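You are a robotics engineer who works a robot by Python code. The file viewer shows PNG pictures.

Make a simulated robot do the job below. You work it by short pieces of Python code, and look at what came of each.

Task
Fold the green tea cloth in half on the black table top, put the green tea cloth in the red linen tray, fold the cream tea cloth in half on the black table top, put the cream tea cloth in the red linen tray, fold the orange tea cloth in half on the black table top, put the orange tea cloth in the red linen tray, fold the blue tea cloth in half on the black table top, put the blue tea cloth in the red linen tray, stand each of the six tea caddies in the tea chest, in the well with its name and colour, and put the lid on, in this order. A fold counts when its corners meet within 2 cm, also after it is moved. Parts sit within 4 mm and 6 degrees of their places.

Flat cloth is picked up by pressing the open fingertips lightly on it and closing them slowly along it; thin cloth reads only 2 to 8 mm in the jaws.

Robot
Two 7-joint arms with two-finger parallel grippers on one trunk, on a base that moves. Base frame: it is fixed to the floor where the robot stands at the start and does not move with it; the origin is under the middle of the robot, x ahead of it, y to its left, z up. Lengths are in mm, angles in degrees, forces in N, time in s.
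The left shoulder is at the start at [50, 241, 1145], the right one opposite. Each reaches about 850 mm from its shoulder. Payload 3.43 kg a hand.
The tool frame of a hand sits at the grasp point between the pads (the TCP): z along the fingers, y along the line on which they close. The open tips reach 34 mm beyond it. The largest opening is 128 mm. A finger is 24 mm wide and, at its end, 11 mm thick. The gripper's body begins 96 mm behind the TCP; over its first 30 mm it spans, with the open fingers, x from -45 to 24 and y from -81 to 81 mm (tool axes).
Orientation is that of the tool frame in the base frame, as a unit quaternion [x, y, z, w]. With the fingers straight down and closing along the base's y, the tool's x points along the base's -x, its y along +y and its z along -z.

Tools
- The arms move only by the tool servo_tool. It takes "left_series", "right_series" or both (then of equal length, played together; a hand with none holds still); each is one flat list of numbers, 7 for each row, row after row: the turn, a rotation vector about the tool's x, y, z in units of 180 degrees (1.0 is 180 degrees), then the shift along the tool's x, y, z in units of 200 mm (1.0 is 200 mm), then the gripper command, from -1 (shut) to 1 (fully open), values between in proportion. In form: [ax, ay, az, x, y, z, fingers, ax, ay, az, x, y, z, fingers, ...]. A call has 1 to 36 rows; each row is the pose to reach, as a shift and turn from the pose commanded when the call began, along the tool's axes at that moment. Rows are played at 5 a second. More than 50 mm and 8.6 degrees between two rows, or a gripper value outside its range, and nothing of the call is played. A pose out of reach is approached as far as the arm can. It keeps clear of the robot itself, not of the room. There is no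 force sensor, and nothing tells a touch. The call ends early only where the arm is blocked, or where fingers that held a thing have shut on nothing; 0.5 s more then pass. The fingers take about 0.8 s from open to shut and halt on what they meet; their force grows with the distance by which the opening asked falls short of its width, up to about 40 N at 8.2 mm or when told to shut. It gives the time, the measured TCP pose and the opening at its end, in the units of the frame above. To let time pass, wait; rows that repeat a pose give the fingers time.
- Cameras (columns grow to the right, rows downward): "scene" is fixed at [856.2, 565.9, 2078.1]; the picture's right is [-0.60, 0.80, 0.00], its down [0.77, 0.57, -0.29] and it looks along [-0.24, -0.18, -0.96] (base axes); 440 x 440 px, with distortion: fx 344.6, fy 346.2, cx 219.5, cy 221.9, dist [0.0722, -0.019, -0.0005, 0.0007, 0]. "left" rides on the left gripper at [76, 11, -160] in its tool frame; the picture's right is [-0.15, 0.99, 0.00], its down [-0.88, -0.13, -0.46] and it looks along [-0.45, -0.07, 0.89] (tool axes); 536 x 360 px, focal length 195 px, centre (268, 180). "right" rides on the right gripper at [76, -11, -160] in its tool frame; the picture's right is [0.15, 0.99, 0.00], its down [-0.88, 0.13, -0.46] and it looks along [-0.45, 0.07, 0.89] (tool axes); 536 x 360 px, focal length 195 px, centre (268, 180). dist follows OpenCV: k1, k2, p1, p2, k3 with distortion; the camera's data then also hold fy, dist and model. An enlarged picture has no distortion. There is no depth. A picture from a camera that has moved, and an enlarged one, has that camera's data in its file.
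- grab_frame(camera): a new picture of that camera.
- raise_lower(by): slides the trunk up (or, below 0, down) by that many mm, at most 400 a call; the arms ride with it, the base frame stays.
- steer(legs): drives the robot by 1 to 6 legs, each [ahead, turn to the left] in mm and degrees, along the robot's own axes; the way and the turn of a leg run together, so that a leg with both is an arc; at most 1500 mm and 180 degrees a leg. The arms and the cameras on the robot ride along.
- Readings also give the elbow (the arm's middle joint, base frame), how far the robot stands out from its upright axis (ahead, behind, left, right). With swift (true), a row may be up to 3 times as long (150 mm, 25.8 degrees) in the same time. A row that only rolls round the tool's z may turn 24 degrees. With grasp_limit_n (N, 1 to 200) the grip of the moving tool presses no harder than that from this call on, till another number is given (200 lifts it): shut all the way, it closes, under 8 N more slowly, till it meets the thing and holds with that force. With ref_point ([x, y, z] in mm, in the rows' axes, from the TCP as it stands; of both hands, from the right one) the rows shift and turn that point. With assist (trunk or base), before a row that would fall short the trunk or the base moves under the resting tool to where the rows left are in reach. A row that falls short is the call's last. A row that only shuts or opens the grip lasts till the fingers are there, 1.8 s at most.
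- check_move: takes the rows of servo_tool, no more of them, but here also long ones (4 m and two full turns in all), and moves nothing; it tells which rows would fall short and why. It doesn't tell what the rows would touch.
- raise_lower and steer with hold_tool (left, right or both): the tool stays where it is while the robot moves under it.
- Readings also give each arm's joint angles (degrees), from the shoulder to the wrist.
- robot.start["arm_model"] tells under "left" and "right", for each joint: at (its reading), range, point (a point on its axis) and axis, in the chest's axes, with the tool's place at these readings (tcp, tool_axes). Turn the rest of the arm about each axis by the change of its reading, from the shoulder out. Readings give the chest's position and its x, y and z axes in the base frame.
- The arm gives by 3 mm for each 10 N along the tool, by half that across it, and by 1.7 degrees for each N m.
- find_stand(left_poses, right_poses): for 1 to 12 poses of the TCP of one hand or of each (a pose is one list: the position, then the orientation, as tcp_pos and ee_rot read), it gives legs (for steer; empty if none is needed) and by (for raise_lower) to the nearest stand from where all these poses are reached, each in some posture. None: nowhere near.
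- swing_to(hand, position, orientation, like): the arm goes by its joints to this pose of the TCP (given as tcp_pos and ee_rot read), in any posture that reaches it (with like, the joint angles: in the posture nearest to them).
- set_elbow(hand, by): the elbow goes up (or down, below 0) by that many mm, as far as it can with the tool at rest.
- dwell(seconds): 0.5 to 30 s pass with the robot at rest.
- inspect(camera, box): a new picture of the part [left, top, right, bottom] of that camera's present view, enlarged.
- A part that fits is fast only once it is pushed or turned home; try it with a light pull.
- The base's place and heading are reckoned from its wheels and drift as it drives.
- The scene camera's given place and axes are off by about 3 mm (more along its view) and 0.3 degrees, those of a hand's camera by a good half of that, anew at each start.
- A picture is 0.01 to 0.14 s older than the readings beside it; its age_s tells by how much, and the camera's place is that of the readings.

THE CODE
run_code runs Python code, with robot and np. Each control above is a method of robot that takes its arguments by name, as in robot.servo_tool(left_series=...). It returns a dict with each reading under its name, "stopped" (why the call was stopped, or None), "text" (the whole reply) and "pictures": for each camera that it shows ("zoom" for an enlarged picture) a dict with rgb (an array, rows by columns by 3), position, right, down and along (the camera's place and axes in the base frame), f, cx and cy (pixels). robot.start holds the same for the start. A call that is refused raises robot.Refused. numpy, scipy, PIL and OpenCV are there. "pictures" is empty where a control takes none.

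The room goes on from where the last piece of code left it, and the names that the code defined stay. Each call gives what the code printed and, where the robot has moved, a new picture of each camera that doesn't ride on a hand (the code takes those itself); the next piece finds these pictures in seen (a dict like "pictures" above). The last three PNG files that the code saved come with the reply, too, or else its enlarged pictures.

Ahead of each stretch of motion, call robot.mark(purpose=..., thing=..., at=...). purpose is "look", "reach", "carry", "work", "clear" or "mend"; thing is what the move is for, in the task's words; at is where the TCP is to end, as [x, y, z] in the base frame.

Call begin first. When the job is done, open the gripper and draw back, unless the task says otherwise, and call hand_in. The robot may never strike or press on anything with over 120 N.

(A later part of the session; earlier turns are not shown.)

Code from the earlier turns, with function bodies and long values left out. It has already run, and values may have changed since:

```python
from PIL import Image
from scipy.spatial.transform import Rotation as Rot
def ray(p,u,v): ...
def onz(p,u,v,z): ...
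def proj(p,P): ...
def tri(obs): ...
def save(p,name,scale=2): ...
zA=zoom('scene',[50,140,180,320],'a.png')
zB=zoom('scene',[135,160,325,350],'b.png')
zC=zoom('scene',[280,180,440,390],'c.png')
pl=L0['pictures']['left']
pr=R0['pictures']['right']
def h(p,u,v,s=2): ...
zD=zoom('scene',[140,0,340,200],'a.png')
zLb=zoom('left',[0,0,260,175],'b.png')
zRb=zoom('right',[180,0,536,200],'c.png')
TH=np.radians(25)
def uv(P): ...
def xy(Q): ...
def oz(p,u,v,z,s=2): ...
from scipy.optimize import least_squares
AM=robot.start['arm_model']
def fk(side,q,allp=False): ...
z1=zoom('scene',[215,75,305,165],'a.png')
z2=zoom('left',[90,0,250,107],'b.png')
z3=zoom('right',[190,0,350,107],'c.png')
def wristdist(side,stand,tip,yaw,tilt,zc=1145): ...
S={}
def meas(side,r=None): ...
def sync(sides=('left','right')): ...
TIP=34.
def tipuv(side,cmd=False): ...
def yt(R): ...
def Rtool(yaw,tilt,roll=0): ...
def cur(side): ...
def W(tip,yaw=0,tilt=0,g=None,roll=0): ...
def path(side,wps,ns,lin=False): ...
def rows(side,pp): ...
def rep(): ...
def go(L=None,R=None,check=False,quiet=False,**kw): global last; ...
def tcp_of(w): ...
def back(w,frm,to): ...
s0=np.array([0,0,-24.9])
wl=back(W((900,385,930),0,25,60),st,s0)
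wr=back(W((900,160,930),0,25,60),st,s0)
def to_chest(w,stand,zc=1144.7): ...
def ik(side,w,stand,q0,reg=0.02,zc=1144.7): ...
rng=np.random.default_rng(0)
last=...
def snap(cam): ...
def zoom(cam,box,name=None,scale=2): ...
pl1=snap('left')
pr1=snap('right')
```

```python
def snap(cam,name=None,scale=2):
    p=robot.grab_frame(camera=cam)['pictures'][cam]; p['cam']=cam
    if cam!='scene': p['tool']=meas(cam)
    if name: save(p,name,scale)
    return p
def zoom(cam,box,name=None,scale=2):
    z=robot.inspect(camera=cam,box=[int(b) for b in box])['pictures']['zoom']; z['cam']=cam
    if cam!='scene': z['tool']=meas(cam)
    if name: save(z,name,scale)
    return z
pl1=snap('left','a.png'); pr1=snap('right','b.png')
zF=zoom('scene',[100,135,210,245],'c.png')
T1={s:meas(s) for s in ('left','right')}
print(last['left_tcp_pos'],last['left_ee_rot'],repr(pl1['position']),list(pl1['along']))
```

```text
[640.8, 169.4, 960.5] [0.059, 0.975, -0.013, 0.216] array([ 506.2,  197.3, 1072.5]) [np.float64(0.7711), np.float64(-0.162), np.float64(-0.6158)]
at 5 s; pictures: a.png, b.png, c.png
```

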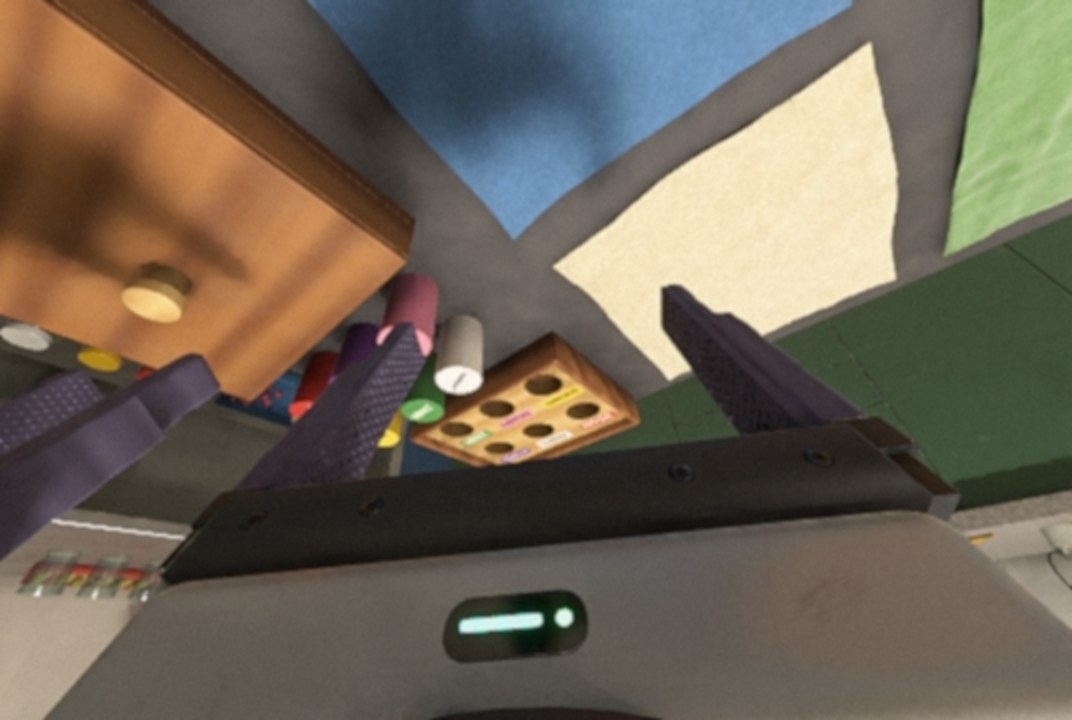

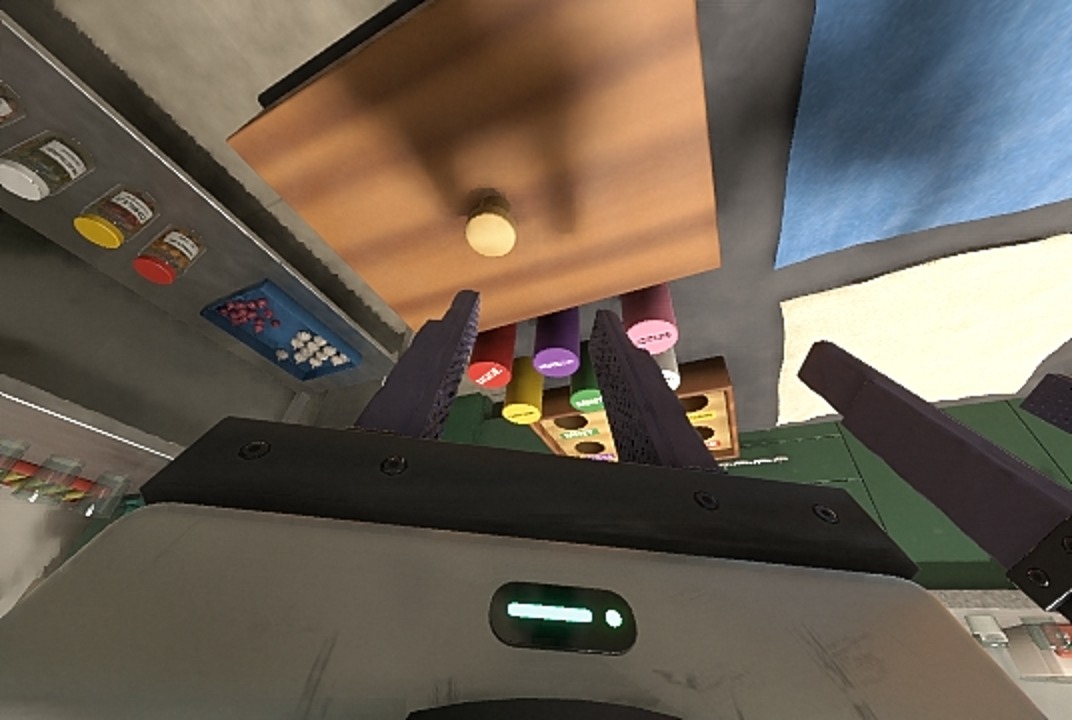

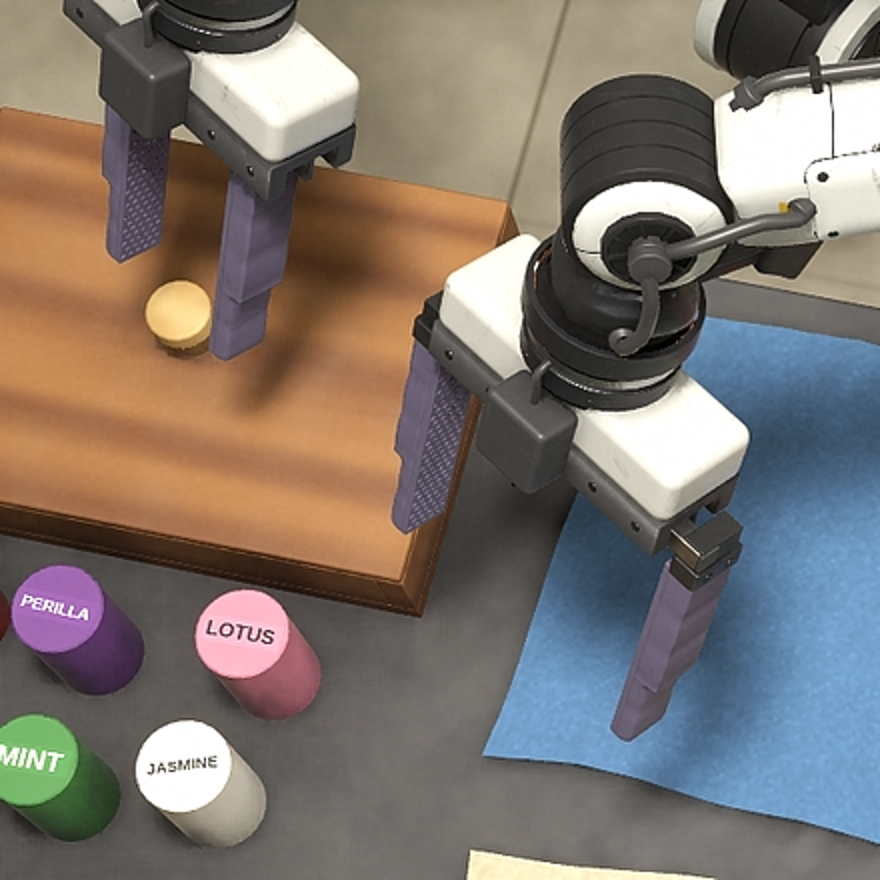

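```python
zl1=zoom('left',[180,100,380,240],'a.png')
zr1=zoom('right',[210,90,420,235],'b.png')
zG=zoom('scene',[55,190,150,310],'c.png')
```

```text
at 5 s; pictures: a.png, b.png, c.png
```

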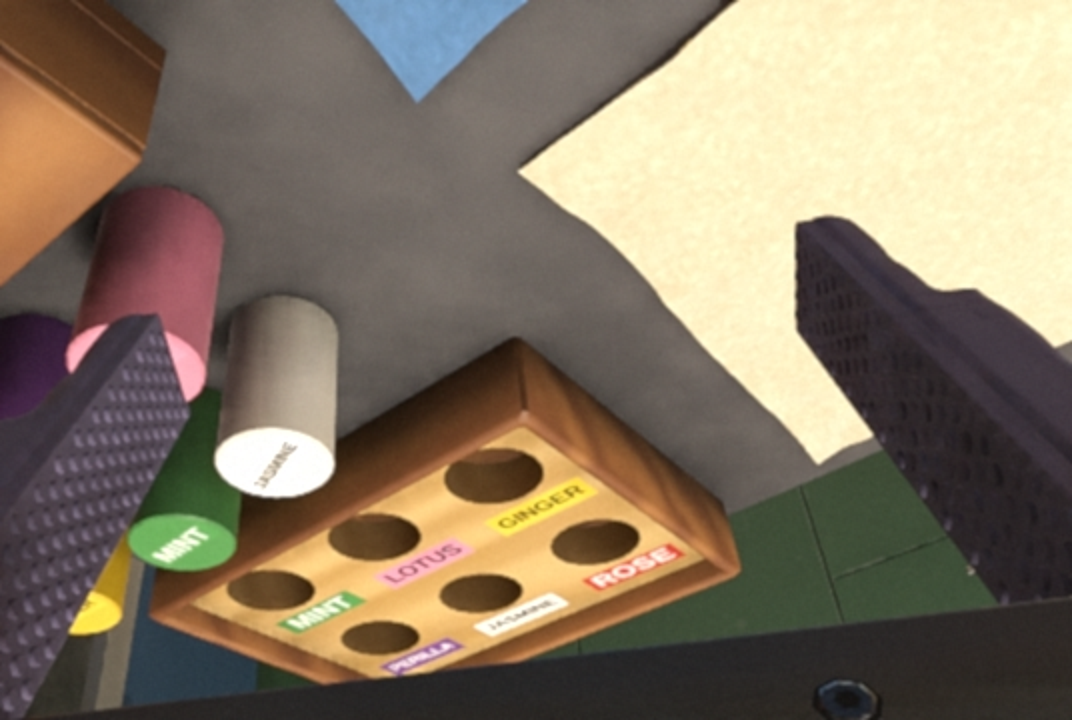

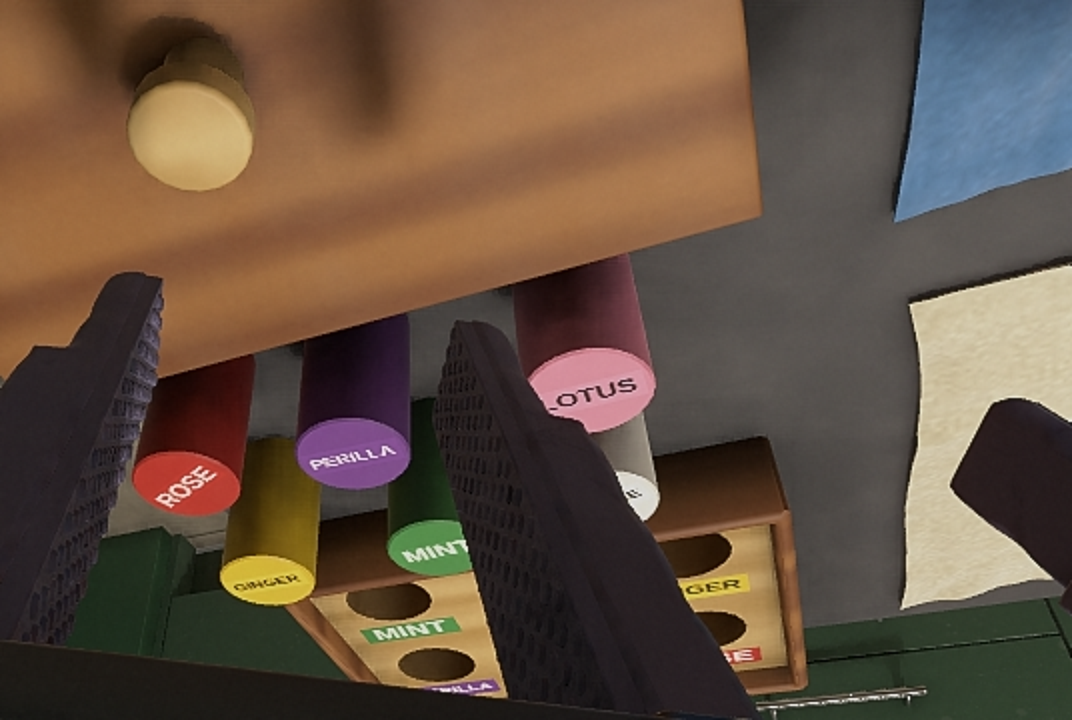

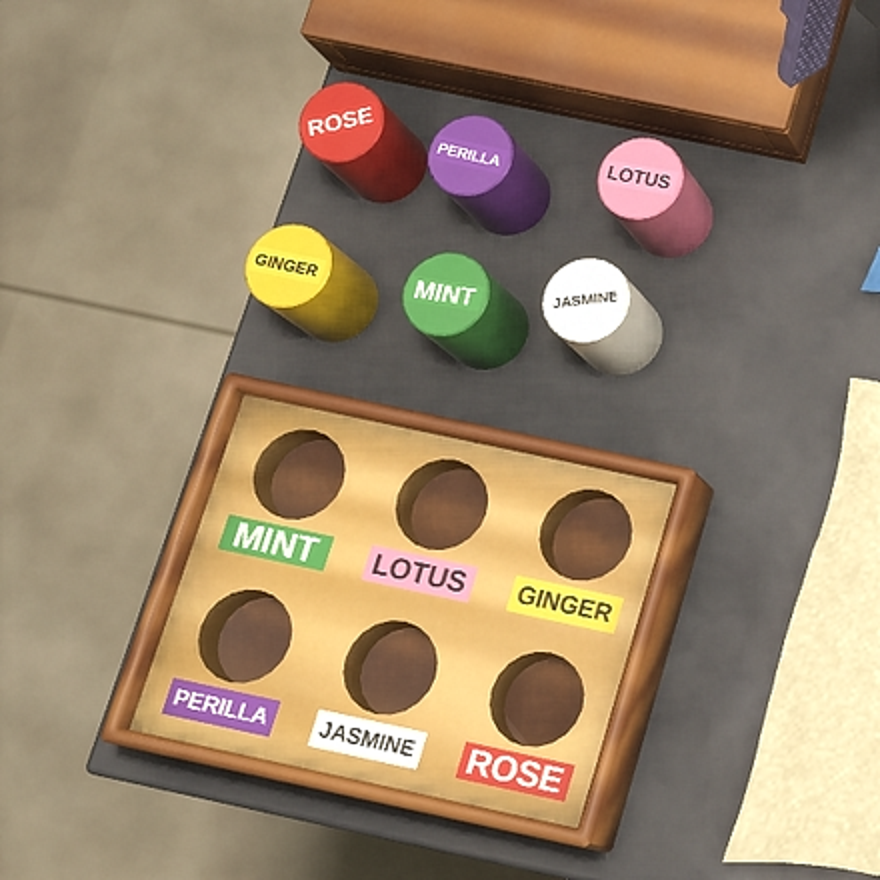

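```python
OBS={
'bBL':[(zB,119,323),(zA,660,438),(zF,483,755),(pr,579,451),(zRb,329,680),(zl1,417,102),(zr1,895,222),(zG,861,291)],
'bTL':[(zB,207,62),(zA,753,160),(pr,546,303),(zRb,279,459)],
'bTR':[(zB,481,128),(pr,741,261),(zRb,573,392),(pl,459,328),(zLb,946,676)],
'cTL':[(zB,111,379),(zA,651,496),(zF,470,851),(zl1,517,172),(zr1,909,303),(zG,850,378)],
'cTR':[(zB,406,433),(pl1,871,42)],
'cBL':[(zB,31,683),(zA,568,819),(zl1,818,465),(zr1,901,610),(zG,723,861)],
'cBR':[(zB,342,745),(pl1,895,279)],
'gBL':[(zB,392,752),(pl1,945,255)],
'gTR':[(zB,768,516),(zC,302,385),(pr,954,393),(zRb,895,591)],
'oTL':[(zB,527,128),(zC,80,31),(pl,483,309),(zLb,991,636),(pr,776,246),(zRb,626,372)],
'oTR':[(zB,810,182),(zC,341,80),(pl,670,184),(pr,999,183),(zRb,963,275)],
'oBL':[(zB,468,403),(zC,27,282),(pl,585,444),(pr,775,411),(zRb,624,618)],
'oBR':[(zB,766,464),(zC,302,338),(pr,955,369),(zRb,896,556)],
'knob':[(zA,474,166),(zF,178,311),(pr,417,424),(zRb,87,640),(pl1,152,301),(zr1,191,135)],
'lidNR':[(zA,365,42),(pr1,228,140)],
'lidFL':[(zA,611,332),(zF,402,580),(zl1,141,160),(zr1,761,216),(zG,790,130)],
'lidFLb':[(zA,621,351),(zF,420,615),(zl1,166,52),(zG,806,162)],
'lotus':[(zA,512,362),(zF,242,635),(zG,640,179),(zr1,592,390)],
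'perilla':[(zA,399,347),(zF,57,610),(zG,471,156),(zr1,353,453)],
'jasmine':[(zA,475,444),(zF,184,767),(zG,586,300),(zl1,275,462)],
'rose':[(zA,313,325),(zG,342,123),(zr1,186,483)],
'ginger':[(zA,277,419),(zG,288,266),(zr1,268,580)],
'mint':[(zA,382,440),(zG,446,295),(zl1,182,542)],
'w_ginger':[(zG,586,534),(zl1,494,475)],'w_lotus':[(zG,442,504),(zl1,374,537)],'w_mint':[(zG,299,474),(zl1,271,590),(zr1,388,601)],
'w_rose':[(zG,537,698),(zl1,595,542)],'w_jasmine':[(zG,390,667),(zl1,481,593)],'w_perilla':[(zG,245,635),(zl1,380,637),(zr1,436,664)],
'chNLb':[(zG,713,488),(zl1,517,337),(zr1,766,437)],
}
# fingertip corners: picture, hand, tool pose, sign x, y, pixel
FT=[(zl1,T1['left'],1,-64,158,316),(zl1,T1['left'],-1,-64,189,409),(zl1,T1['left'],1,64,796,226),(zl1,T1['left'],-1,64,797,327),
    (zr1,T1['right'],1,-30,162,279),(zr1,T1['right'],1,30,456,322),
    (zF,T1['right'],-1,-30,120,262),(zF,T1['right'],1,-30,158,243),(zF,T1['left'],-1,-64,408,533),(zF,T1['left'],1,-64,443,513)]
CAL={c:np.zeros(6) for c in ('scene','left','right')}
def cal(p,C=None):
    c=(C or CAL)[p['cam']]; A=np.array([p['right'],p['down'],p['along']],float).T
    A2=A@Rot.from_rotvec(np.radians(c[3:])).as_matrix(); q=dict(p)
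    q['position']=p['position']+A@c[:3]; q['right'],q['down'],q['along']=A2.T; return q
def hh(p,u,v,s=2): return (cal(p),(u+.5)/s,(v+.5)/s)
names=list(OBS); onT=[n for n in names if n[0] in 'bcgo' and n[1] in 'TB']
X0=np.array([tri([hh(*o) for o in OBS[n]])[0] for n in names])
def res(x,show=False):
    C={c:x[6*i:6*i+6] for i,c in enumerate(CAL)}; w,zc=x[18:20]; X=x[20:].reshape(-1,3); r=[]; cache={}
    def cp(p):
        if id(p) not in cache: cache[id(p)]=cal(p,C)
        return cache[id(p)]
    for n,P in zip(names,X):
        for p,u,v in OBS[n]:
            e=proj(cp(p),P)*2-[u+.5,v+.5]; sg=np.hypot(1.2,0.5*2*p['f']/np.linalg.norm(P-p['position'])); r+=list(e/sg)
            if show and np.abs(e/sg).max()>1.8: print(n,p['cam'],e)
        if n in onT: r.append((P[2]-zc)/0.7)
    for p,(P,R),sx,y,u,v in FT:
        Q=P+R@[sx*w,y,34]; e=proj(cp(p),Q)*2-[u+.5,v+.5]; r+=list(e/(1.0*2*p['f']/np.linalg.norm(Q-p['position'])))
        if show: print('ft',p['cam'],e)
    r+=list(C['scene']/[3,3,5,.3,.3,.3])+list(C['left']/[1.7,1.7,2.5,.18,.18,.18])+list(C['right']/[1.7,1.7,2.5,.18,.18,.18])+[(w-11)/2]
    return np.array(r)
sol=least_squares(res,np.r_[np.zeros(18),11,777,X0.ravel()],loss='soft_l1'); x=sol.x
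res(x,True); np.set_printoptions(precision=2)
for i,c in enumerate(CAL): CAL[c]=x[6*i:6*i+6]; print(c,CAL[c])
cov=np.linalg.inv(sol.jac.T@sol.jac); print('w,z',x[18:20],np.sqrt(np.diag(cov))[18:20],'cost',sol.cost,len(sol.fun))
np.set_printoptions(precision=1)
LM={n:uv(P) for n,P in zip(names,x[20:].reshape(-1,3))}
for n in LM: print(n,LM[n])
```

```text
lidFL scene [-4.4 -0.5]
ft left [ 2.  -0.7]
ft left [ 0.1 -0.7]
ft left [-6.9  0. ]
ft left [-7.4  0.2]
ft right [3.7 3.2]
ft right [-5.6  0.9]
ft scene [1.  1.5]
ft scene [1.1 1.4]
ft scene [-0.4  1.5]
ft scene [ 0.9 -1.2]
scene [-1.07 -0.39 -2.45  0.42 -0.44  0.15]
left [-0.29 -0.73  1.18 -0.02 -0.    0.05]
right [ 0.28  0.11  1.08 -0.11  0.06 -0.06]
w,z [ 10.85 785.22] [0.37 1.12] cost 36.071496074665546 278
bBL [ 693.9 -162.   785.7]
bTL [ 443.  -145.8  785. ]
bTR [456.9 103.5 785. ]
cTL [ 740.8 -156.1  784.3]
cTR [736.9  93.3 785.1]
cBL [ 992.6 -154.5  786.4]
cBR [989.   94.2 785.2]
gBL [986.1 133.9 785.2]
gTR [745.  393.9 785.2]
oTL [451.1 143.2 786.2]
oTR [450.6 391.1 785. ]
oBL [701.9 139.5 785.2]
oBR [702.8 387.7 785.1]
knob [ 526.2 -343.3  862.2]
lidNR [ 424.2 -475.5  832.6]
lidFL [ 629.7 -210.7  835. ]
lidFLb [ 629.1 -210.8  782.4]
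lotus [ 674.7 -272.2  848.5]
perilla [ 680.  -361.6  848.2]
jasmine [ 742.3 -281.4  848.2]
rose [ 675.7 -432.3  848.3]
ginger [ 754.8 -434.3  849.1]
mint [ 753.5 -351.7  848.5]
w_ginger [ 852.  -259.3  811.3]
w_lotus [ 851.8 -335.4  811.6]
w_mint [ 851.7 -411.4  812. ]
w_rose [ 935.7 -259.7  811.8]
w_jasmine [ 935.8 -335.7  811.7]
w_perilla [ 935.2 -411.7  811.5]
chNLb [ 811.8 -211.5  782. ]
at 5 s; pictures: none, as the robot has not moved
```

```python
def ozu(p,u,v,z,s=2): return uv(onz(*hh(p,u,v,s),z))
print([ozu(zRb,u,v,0) for u,v in [(520,256),(519,266),(520,277),(145,378)]])
print([ozu(zB,u,v,782) for u,v in [(145,28),(838,159),(745,870),(0,712)]])
robot.mark(purpose='reach',thing='green tea cloth',at=tcp_of(W((900,160,930),0,25)))
last=robot.steer(legs=[[0,72],[303,-40]])
sync(); rep(); print(last['text'])
```

```text
[array([446.8, 361.2,   0. ]), array([464.1, 357.7,   0. ]), array([484.7, 357.7,   0. ]), array([ 455.3, -427.4,    0. ])]
[array([ 420.9, -208.9,  782. ]), array([423.1, 412.8, 782. ]), array([1016.1,  413.9,  782. ]), array([1018.8, -173.4,  782. ])]
left tip [887.2 382.8 929.8] cmd [887.2 382.8 929.8] ytr [ 0.2 24.9 -0.1] grip 128.0 q [99.5, 31.4, -99.7, 79.0, 82.0, -68.1, 43.5]
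right tip [887.8 158.1 930. ] cmd [887.8 158.1 930. ] ytr [ 0.1 25.  -0.3] grip 59.6 q [105.6, 11.9, -108.4, 75.5, -95.4, 71.1, -107.3]
base [260.8 133.7] 6.9 chest z 1145.2 t 11.1 stopped None
clock: 11.1
left_tcp_pos: [629.3, 715.8, 960.6]
left_ee_rot: [-0.213, 0.953, 0.046, 0.211]
left_grip_width: 128.0
left_joint angles: [99.5, 31.4, -99.7, 79.0, 82.0, -68.1, 43.5]
left_elbow: [244.0, 730.0, 1187.0]
right_tcp_pos: [724.7, 512.5, 960.8]
right_ee_rot: [-0.212, 0.953, 0.045, 0.212]
right_grip_width: 59.6
right_joint angles: [105.6, 11.9, -108.4, 75.5, -95.4, 71.1, -107.3]
right_elbow: [623.0, 174.0, 1222.0]
trunk travel left (down, up): [-316.0, 85.0]
robot x, y, heading: [179.9, 231.4, 31.9]
stands out: [670.0, 280.0, 450.0, 360.0]
chest position: [176.3, 232.3, 1145.2]
chest axes: [[0.8473, 0.5311, -0.0001], [-0.5311, 0.8473, 0.0002], [0.0002, -0.0001, 1.0]]
at 11 s; pictures: scene
```

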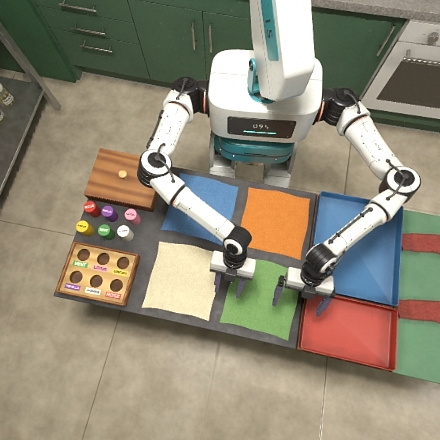

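```python
pl2=snap('left','a.png'); pr2=snap('right','b.png')
zH=zoom('scene',[205,245,345,350],'c.png')
T2={s:meas(s) for s in ('left','right')}
```

```text
at 11 s; pictures: a.png, b.png, c.png
```

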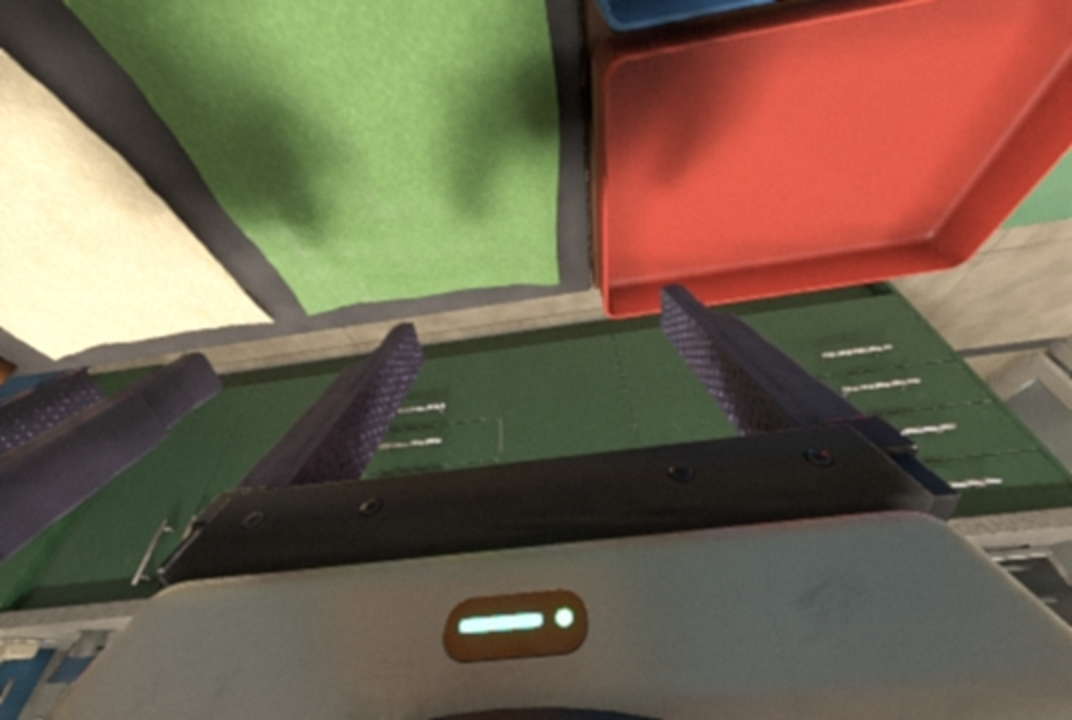

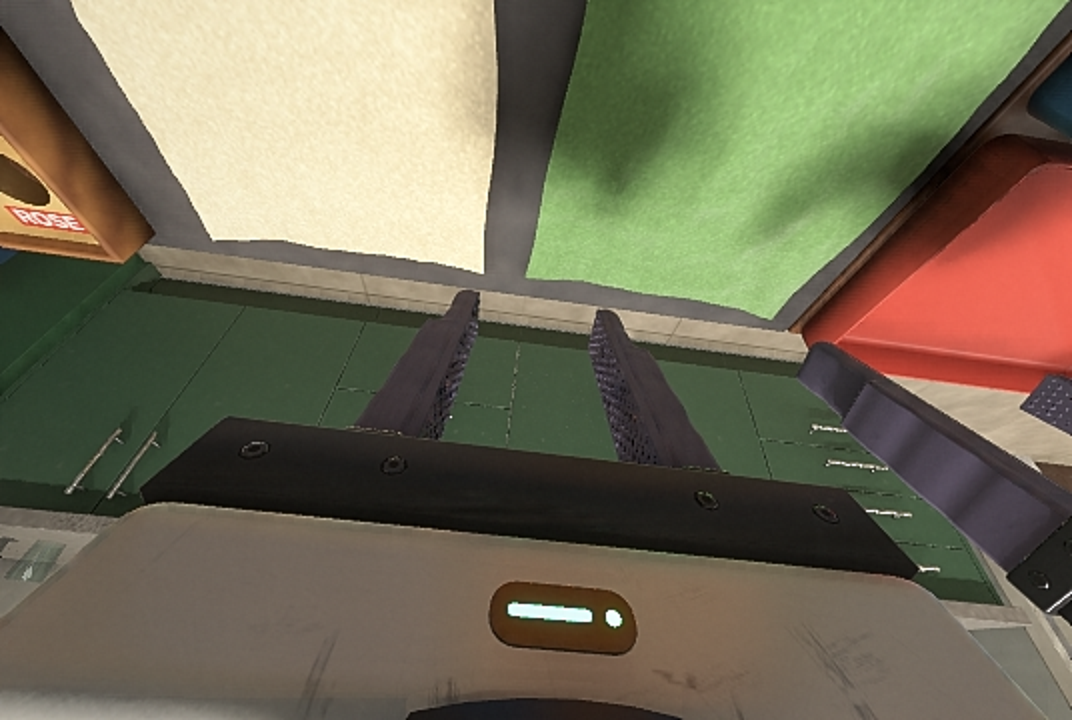

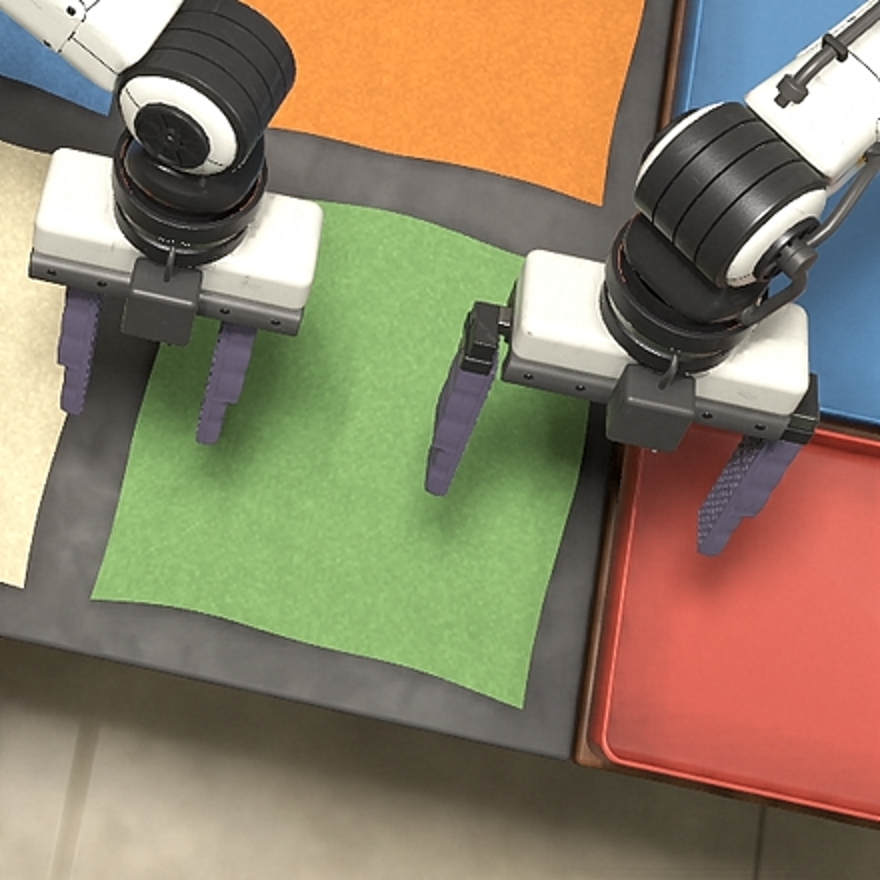

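```python
TH0=np.radians(25); OFF=np.zeros(2)      # reported frame -> table frame: turn by -TH, add OFF
def uvw(P): P=np.array(P,float); return np.array([P[0]*np.cos(TH0)+P[1]*np.sin(TH0),-P[0]*np.sin(TH0)+P[1]*np.cos(TH0),P[2]])
def xyw(Q): Q=np.array(Q,float); return np.array([Q[0]*np.cos(TH0)-Q[1]*np.sin(TH0),Q[0]*np.sin(TH0)+Q[1]*np.cos(TH0),Q[2]])
def uv(P): P=np.array(P,float); return np.array([P[0]*np.cos(TH)+P[1]*np.sin(TH)+OFF[0],-P[0]*np.sin(TH)+P[1]*np.cos(TH)+OFF[1],P[2]])
def xy(Q): Q=np.array(Q,float)-np.r_[OFF,0]; return np.array([Q[0]*np.cos(TH)-Q[1]*np.sin(TH),Q[0]*np.sin(TH)+Q[1]*np.cos(TH),Q[2]])
def fix(p):
    """picture with its calibrated camera, given in the table frame"""
    if p.get('fixed'): return p
    q=cal(p); f=uvw if p['cam']=='scene' else uv
    for k in ('right','down','along'): q[k]=f(q[k])-f([0,0,0])
    q['position']=f(q['position']); q['fixed']=True; return q
def ozu(p,u,v,z,s=2): return onz(fix(p),(u+.5)/s,(v+.5)/s,z)
def tru(*obs): return tri([(fix(p),(u+.5)/2,(v+.5)/2) for p,u,v in obs])
def pj(p,Q,s=2): return proj(fix(p),Q)*s-.5
ZC=785.2; ZT=782.3
LM['gBR']=ozu(zH,523,709,ZC); LM['gTL']=ozu(zB,468,444,ZC); LM['bBR']=ozu(zB,405,397,ZC)
print(LM['gBR'],ozu(zB,709,833,ZC),LM['gTL'],ozu(zH,91,599,ZC))
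def fitdrift(obs,tips=()):
    global TH,OFF
    TH1,OFF1=TH,OFF.copy(); c=np.array(last['chest position']); c0=uv(c)
    def setx(x):
        global TH,OFF
        TH=TH1+np.radians(x[2]); OFF=np.zeros(2); OFF=(c0-uv(c))[:2]+x[:2]
    def f(x):
        setx(x); r=[]
        for p,u,v,Q in obs:
            o,d=ray(fix(p),(u+.5)/2,(v+.5)/2); e=np.array(Q)-o; r+=list(e-d*(e@d))
        for p,u,v,side,loc in tips:
            P,R=meas(side); o,d=ray(fix(p),(u+.5)/2,(v+.5)/2); e=uv(P+R@loc)-o; r+=list(e-d*(e@d))
        return np.r_[r,x/[15,15,2]]
    s=least_squares(f,np.zeros(3),diff_step=None); print('drift',np.round(s.x,2).tolist(),'\n',f(s.x)[:-3].reshape(-1,3))
fitdrift([(pl2,308,316,LM['gBL']),(pl2,559,285,LM['gBR']),(pl2,275,322,LM['cBR']),(pl2,55,360,LM['cBL']),
          (pr2,525,277,LM['gBL']),(pr2,771,321,LM['gBR']),(pr2,485,274,LM['cBR']),(pr2,213,241,LM['cBL'])],
         [(zH,71,414,'right',[-10.85,-36,34]),(zH,205,443,'right',[-10.85,36,34]),(zH,435,494,'left',[-10.85,-70,34]),(zH,708,555,'left',[-10.85,70,34])])
rep()
print('tray far right rim',tru((pl2,609,317),(zH,600,756)))
print('tray near right rim',tru((pl2,609,62),(pr2,1045,166),(zC,333,469)))
print('tray far left rim',tru((pl2,962,264),(zC,685,790)))
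print('tray far left floor',tru((pl2,935,236),(zC,657,768)))
```

```text
[995.9 382.5 785.2] [995.3 382.7 785.2] [735.6 145.7 785.2] [986.9 133.4 785.2]
drift [3.61, -7.23, 0.84] 
 [[-0.9  0.7 -1.4]
 [-1.3 -0.1 -1.1]
 [-0.8 -1.3  0.6]
 [-0.3  0.3 -0.7]
 [ 0.2  0.4  0.2]
 [-1.4 -0.8 -2. ]
 [ 0.1 -1.3  0.2]
 [ 0.2  0.4 -0.2]
 [-1.4 -1.   0.2]
 [-0.9  0.4  0.1]
 [-0.9 -0.6  0. ]
 [-1.1 -0.4 -0. ]]
left tip [894.3 366.3 929.8] cmd [894.3 366.3 929.8] ytr [-0.6 24.9 -0.1] grip 128.0 q [99.5, 31.4, -99.7, 79.0, 82.0, -68.1, 43.5]
right tip [891.6 141.7 930. ] cmd [891.6 141.7 930. ] ytr [-0.7 25.  -0.3] grip 59.6 q [105.6, 11.9, -108.4, 75.5, -95.4, 71.1, -107.3]
base [264.4 126.4] 6.1 chest z 1145.2 t 11.1 stopped None
tray far right rim (array([1011.9,  422.1,  822.9]), [2.0631243940796598, 2.0631243940796757])
tray near right rim (array([816.5, 422.6, 826.4]), [1.4235203382479544, 1.2970028158238986, 2.346829795726888])
tray far left rim (array([1010.2,  725.6,  823.6]), [0.7114565345256604, 0.7114565345257])
tray far left floor (array([998.2, 714.5, 796.7]), [0.31679811196490515, 0.3167981119651583])
at 11 s; pictures: none, as the robot has not moved
```

```python
za=zoom('right',[215,0,335,150],'a.png')
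zb=zoom('scene',[215,290,305,350],'b.png')
```

```text
at 11 s; pictures: a.png, b.png
```

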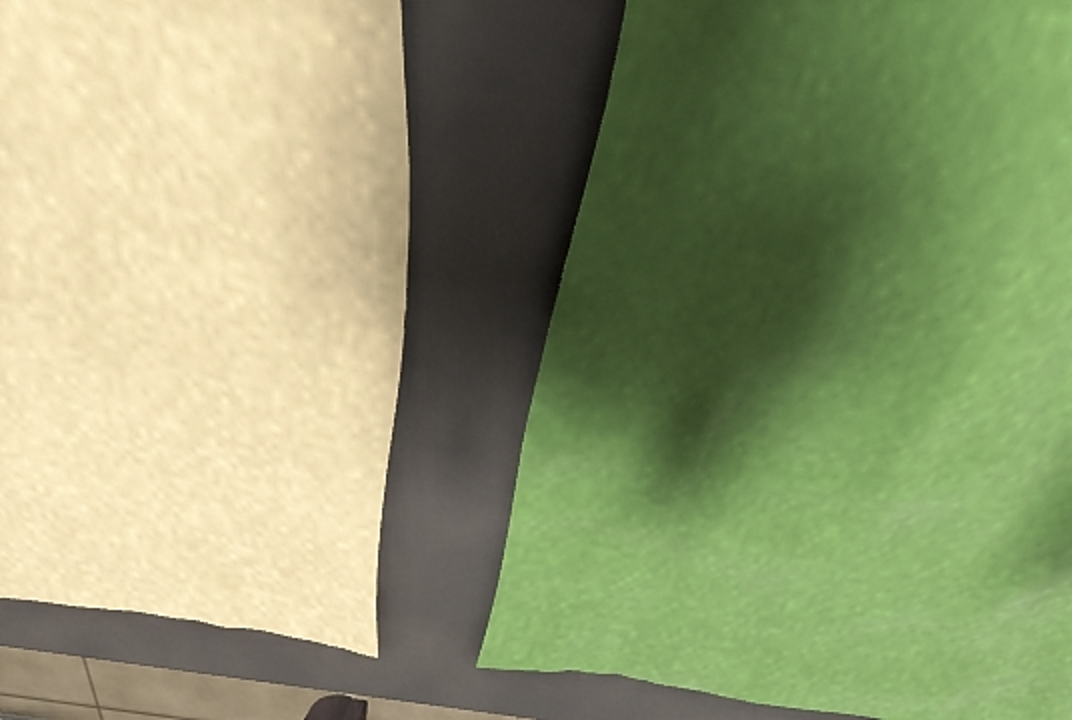

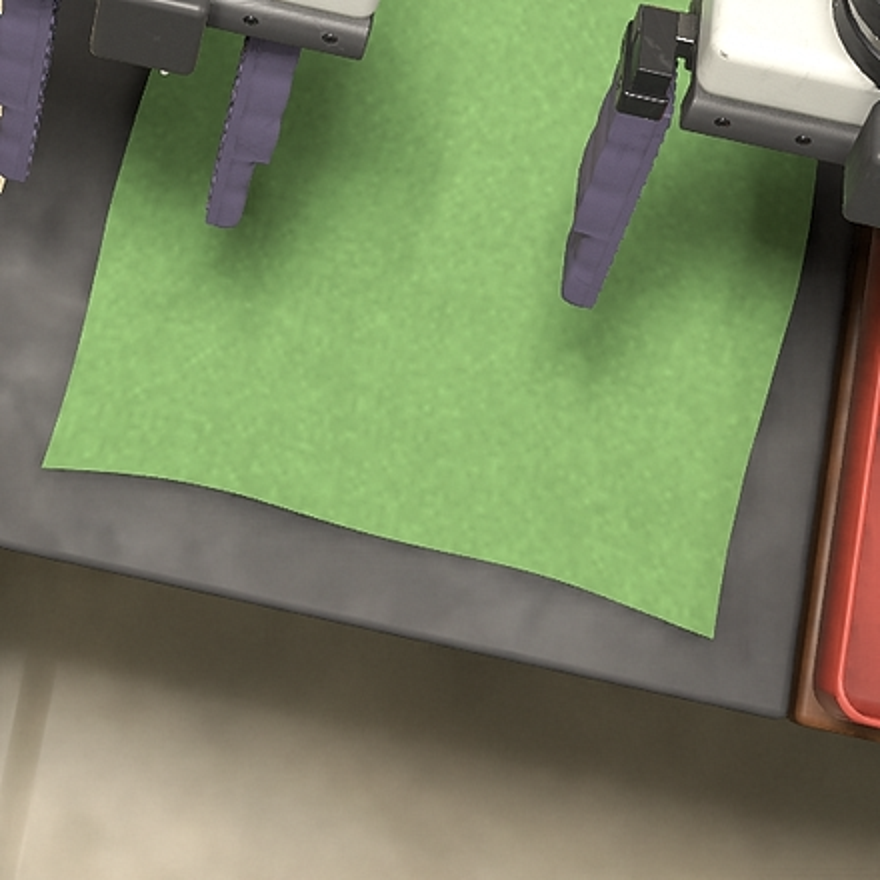

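```python
def dirv(a): return np.array([np.cos(np.radians(a)),np.sin(np.radians(a))])
def H(p,z,yaw,tilt,g=None,roll=0):
    """waypoint from the lowest edge of the fingertips (middle between both fingers)"""
    t=np.radians(tilt); q=np.array(p[:2],float)+11.5*np.cos(t)*dirv(yaw)
    return W((q[0],q[1],z+11.5*np.sin(t)),yaw,tilt,g,roll)
def heel(side,cmd=False):
    P,R=(S[side]['P'],S[side]['R']) if cmd else meas(side)
    return uv(P+R@[11.5,0,34])
def rep():
    for s in ('left','right'):
        print(s,'heel',heel(s),'cmd',heel(s,True),'ytr',yt(meas(s)[1]),'grip',last[s+'_grip_width'],'q',np.round(last[s+'_joint angles']).astype(int).tolist())
    x,y,hd=last['robot x, y, heading']; print('base',uv([x,y,0])[:2],round(hd-np.degrees(TH),1),'chest z',last['chest position'][2],'t',last['clock'],'stopped',last['stopped'])
def pinchplan(CR,CL,G=42,inu=13,inv=10,dy=(12,-12)):
    e2=(np.array(CL[:2])-CR[:2]); e2/=np.linalg.norm(e2); e1=np.array([e2[1],-e2[0]]); a=np.degrees(np.arctan2(e1[1],e1[0])); o={}
    for s,C,sg,d in (('right',CR,1,dy[0]),('left',CL,-1,dy[1])):
        y=a+d; c=dirv(y+90)*sg; A=np.array(C[:2])-inu*e1+sg*inv*e2
        o[s]=dict(yaw=y,c=c,p=A+c*(G/2+6.5),G=G)
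    return o
pp=pinchplan(LM['gBL'],LM['gBR']); print(pp)
P={}
for s in pp:
    w=H(pp[s]['p'],ZC+7,pp[s]['yaw'],30,42); m=(cur(s)+w)/2; m[2]+=10; m[6]=42
    P[s]=path(s,[m,w],[3,4])
go(P['left'],P['right'],check=True)
```

```text
{'right': {'yaw': np.float64(9.749707237745051), 'c': array([-0.2,  1. ]), 'p': array([968.9, 171.5]), 'G': 42}, 'left': {'yaw': np.float64(-14.250292762254949), 'c': array([-0.2, -1. ]), 'p': array([975.7, 346.4]), 'G': 42}}
left 7 rows, max step [24.8  2.6]
right 7 rows, max step [24.7  2.1]
every row is in reach
at 11 s; pictures: scene
```

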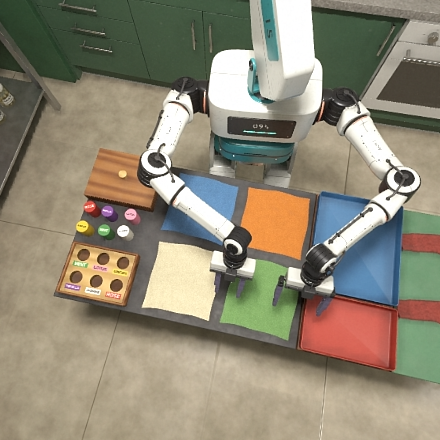

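```python
robot.mark(purpose='reach',thing='green tea cloth',at=tcp_of(P['right'][-1]))
go(P['left'],P['right'])
def look(box=None,hb=(190,90,346,215)):
    global a_,b_,c_
    a_=zoom('left',hb); b_=zoom('right',hb)
    Image.fromarray(np.hstack([b_['rgb'],a_['rgb']])).resize((1608,540),Image.BICUBIC).save('rl.png')
    if box is not None: c_=zoom('scene',box,'s.png')
look([205,245,315,350])
```

```text
left heel [975.9 346.1 792.3] cmd [975.7 346.4 792.2] ytr [-14.6  30.2   0.2] grip 42.0 q [81, 16, -97, 44, 85, -48, 11]
right heel [968.5 171.3 792.3] cmd [968.9 171.5 792.2] ytr [ 9.8 29.9  0.1] grip 41.6 q [86, 0, -111, 44, -101, 51, -129]
base [264.8 126.6] 6.1 chest z 1145.8 t 12.9 stopped None
at 13 s; pictures: scene, rl.png, s.png
```

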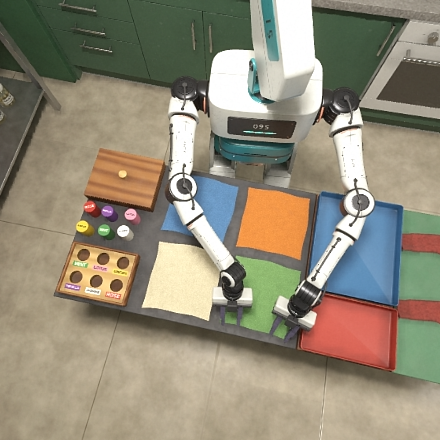

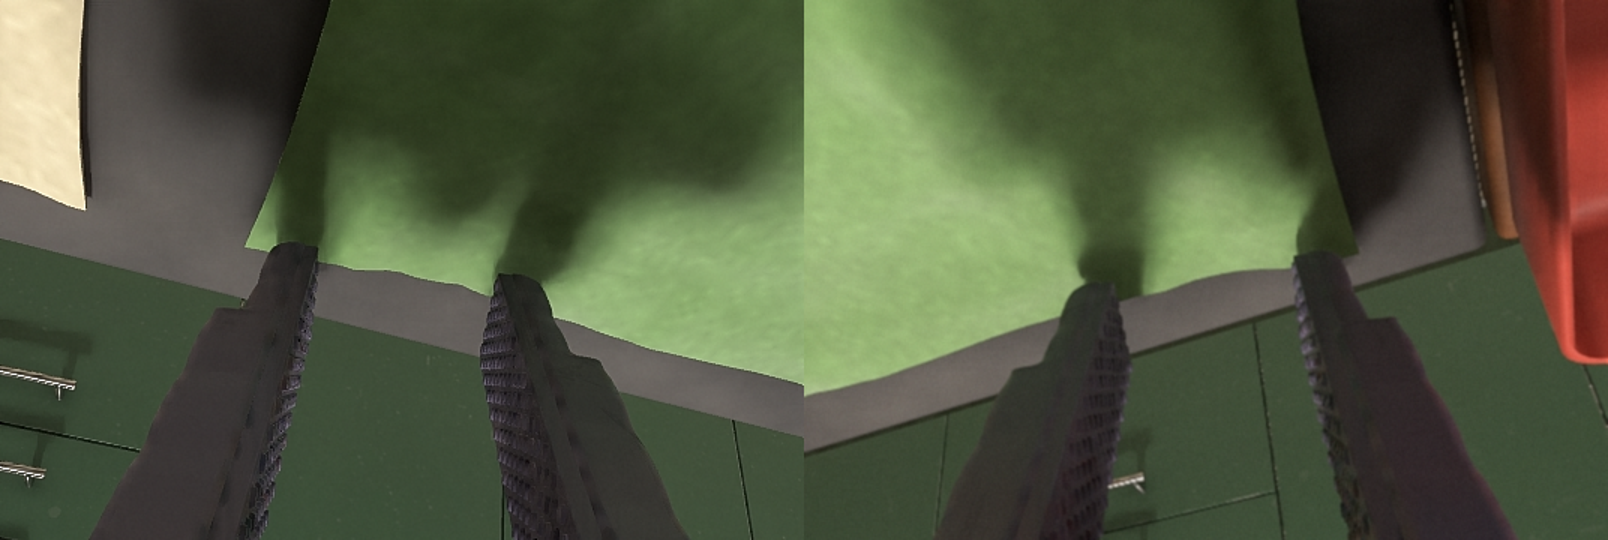

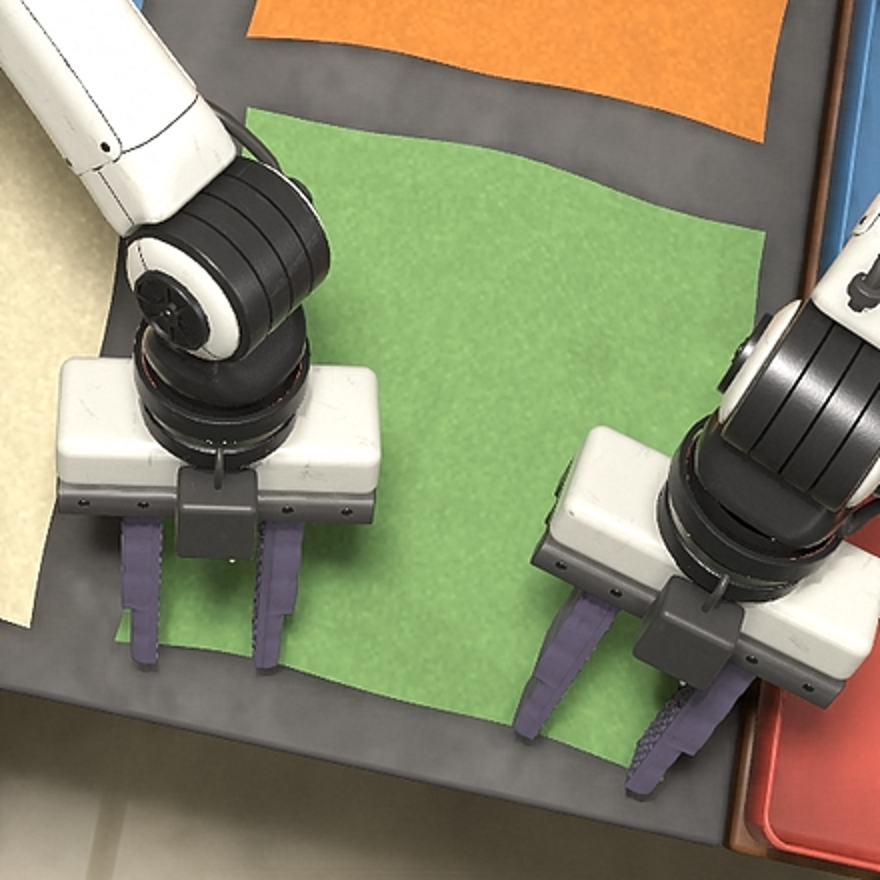

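```python
P={s:path(s,[H(pp[s]['p'],783.0,pp[s]['yaw'],30,42)],[2]) for s in pp}
go(P['left'],P['right'])
look()
```

```text
left heel [975.7 346.4 782.9] cmd [975.7 346.4 783. ] ytr [-14.4  30.1   0.2] grip 42.0 q [80, 15, -97, 43, 84, -47, 11]
right heel [969.5 172.5 783.4] cmd [968.9 171.5 783. ] ytr [ 9.7 30.   0.1] grip 41.6 q [85, 0, -111, 43, -101, 50, -130]
base [264.7 126.6] 6.1 chest z 1145.7 t 13.5 stopped None
at 14 s; pictures: scene, rl.png
```

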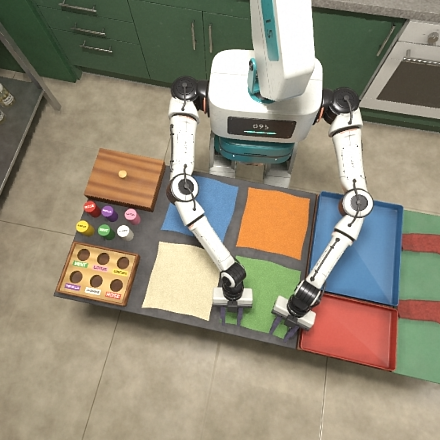

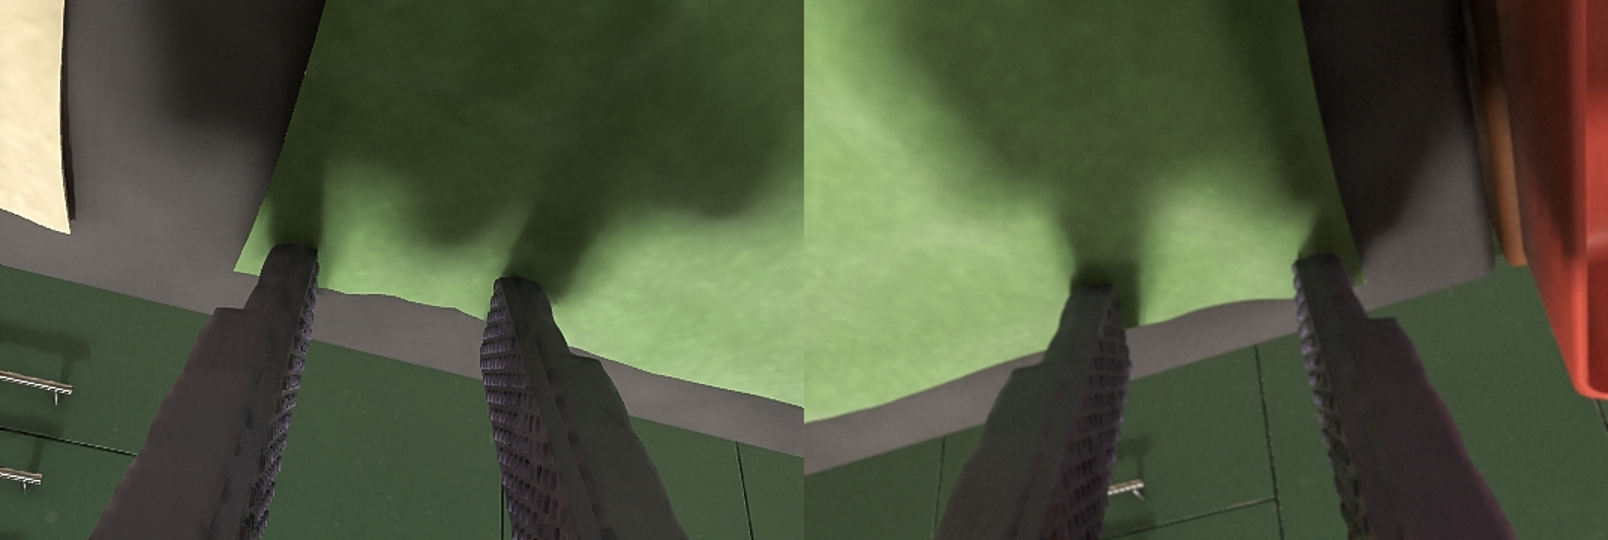

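```python
P={s:path(s,[H(pp[s]['p'],781.3,pp[s]['yaw'],30,42)],[1]) for s in pp}
go(P['left'],P['right'])
look()
```

```text
left heel [976.3 346.6 782. ] cmd [975.7 346.4 781.3] ytr [-14.4  30.2   0.2] grip 42.0 q [80, 15, -97, 43, 85, -47, 10]
right heel [968.6 172.  782.1] cmd [968.9 171.5 781.3] ytr [ 9.8 30.1 -0. ] grip 41.6 q [85, 0, -112, 43, -102, 50, -129]
base [264.8 126.6] 6.1 chest z 1145.7 t 14.7 stopped None
at 15 s; pictures: scene, rl.png
```

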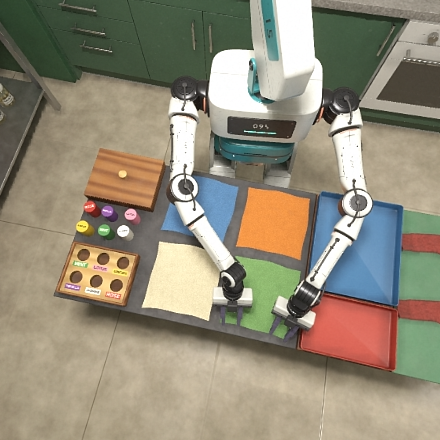

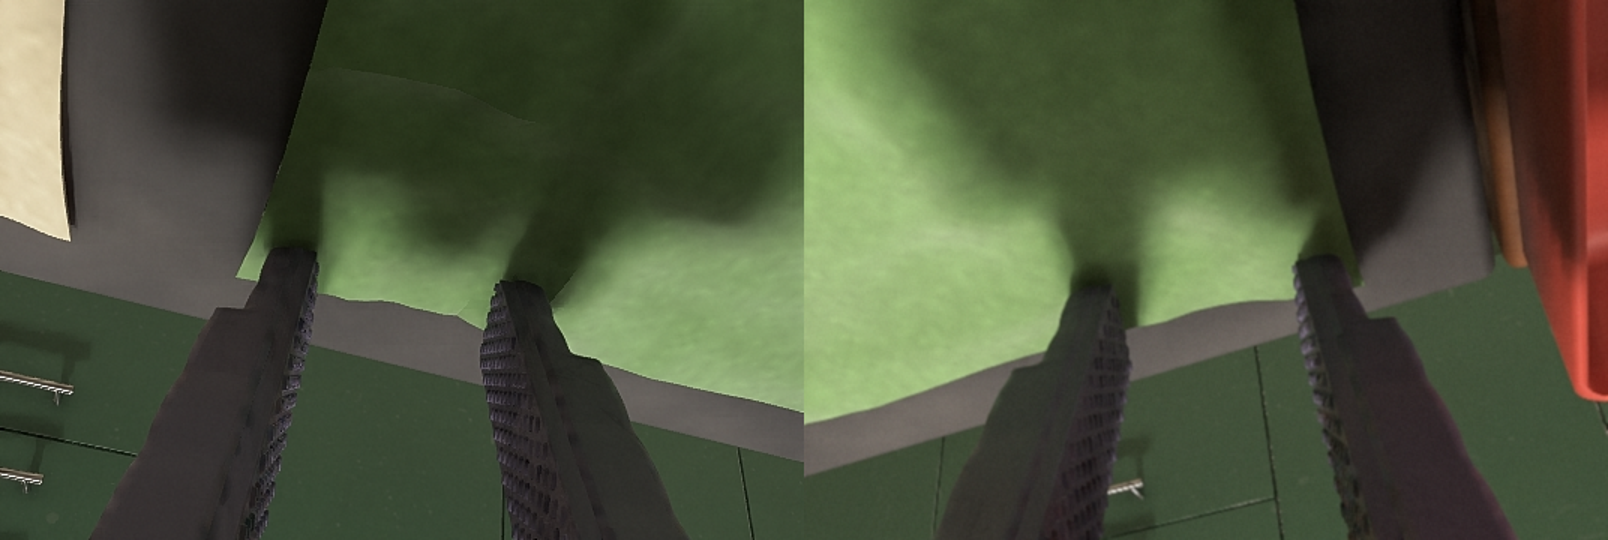

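```python
def closerows(q,z,tilt,n=7,frac=1.0):
    G=q['G']; gs=np.r_[np.linspace(G,0,n+1)[1:],0]; gl=np.r_[G,np.maximum(gs[:-1],5)]
    return np.array([H(q['p']+q['c']*frac*(G-l)/2,z,q['yaw'],tilt,g) for g,l in zip(gs,gl)])
robot.mark(purpose='work',thing='green tea cloth',at=tcp_of(closerows(pp['right'],781.3,30)[-1]))
go(closerows(pp['left'],781.3,30),closerows(pp['right'],781.3,30))
look([205,245,315,350])
```

```text
left heel [971.8 328.9 781.8] cmd [971.2 328.5 781.3] ytr [-14.1  30.1   0.1] grip 2.4 q [80, 14, -97, 45, 83, -47, 15]
right heel [965.4 188.8 782. ] cmd [965.7 189.8 781.3] ytr [ 9.9 30.1 -0.2] grip 2.0 q [84, -4, -111, 40, -102, 51, -129]
base [264.8 126.6] 6.1 chest z 1145.8 t 16.9 stopped None
at 17 s; pictures: scene, rl.png, s.png
```

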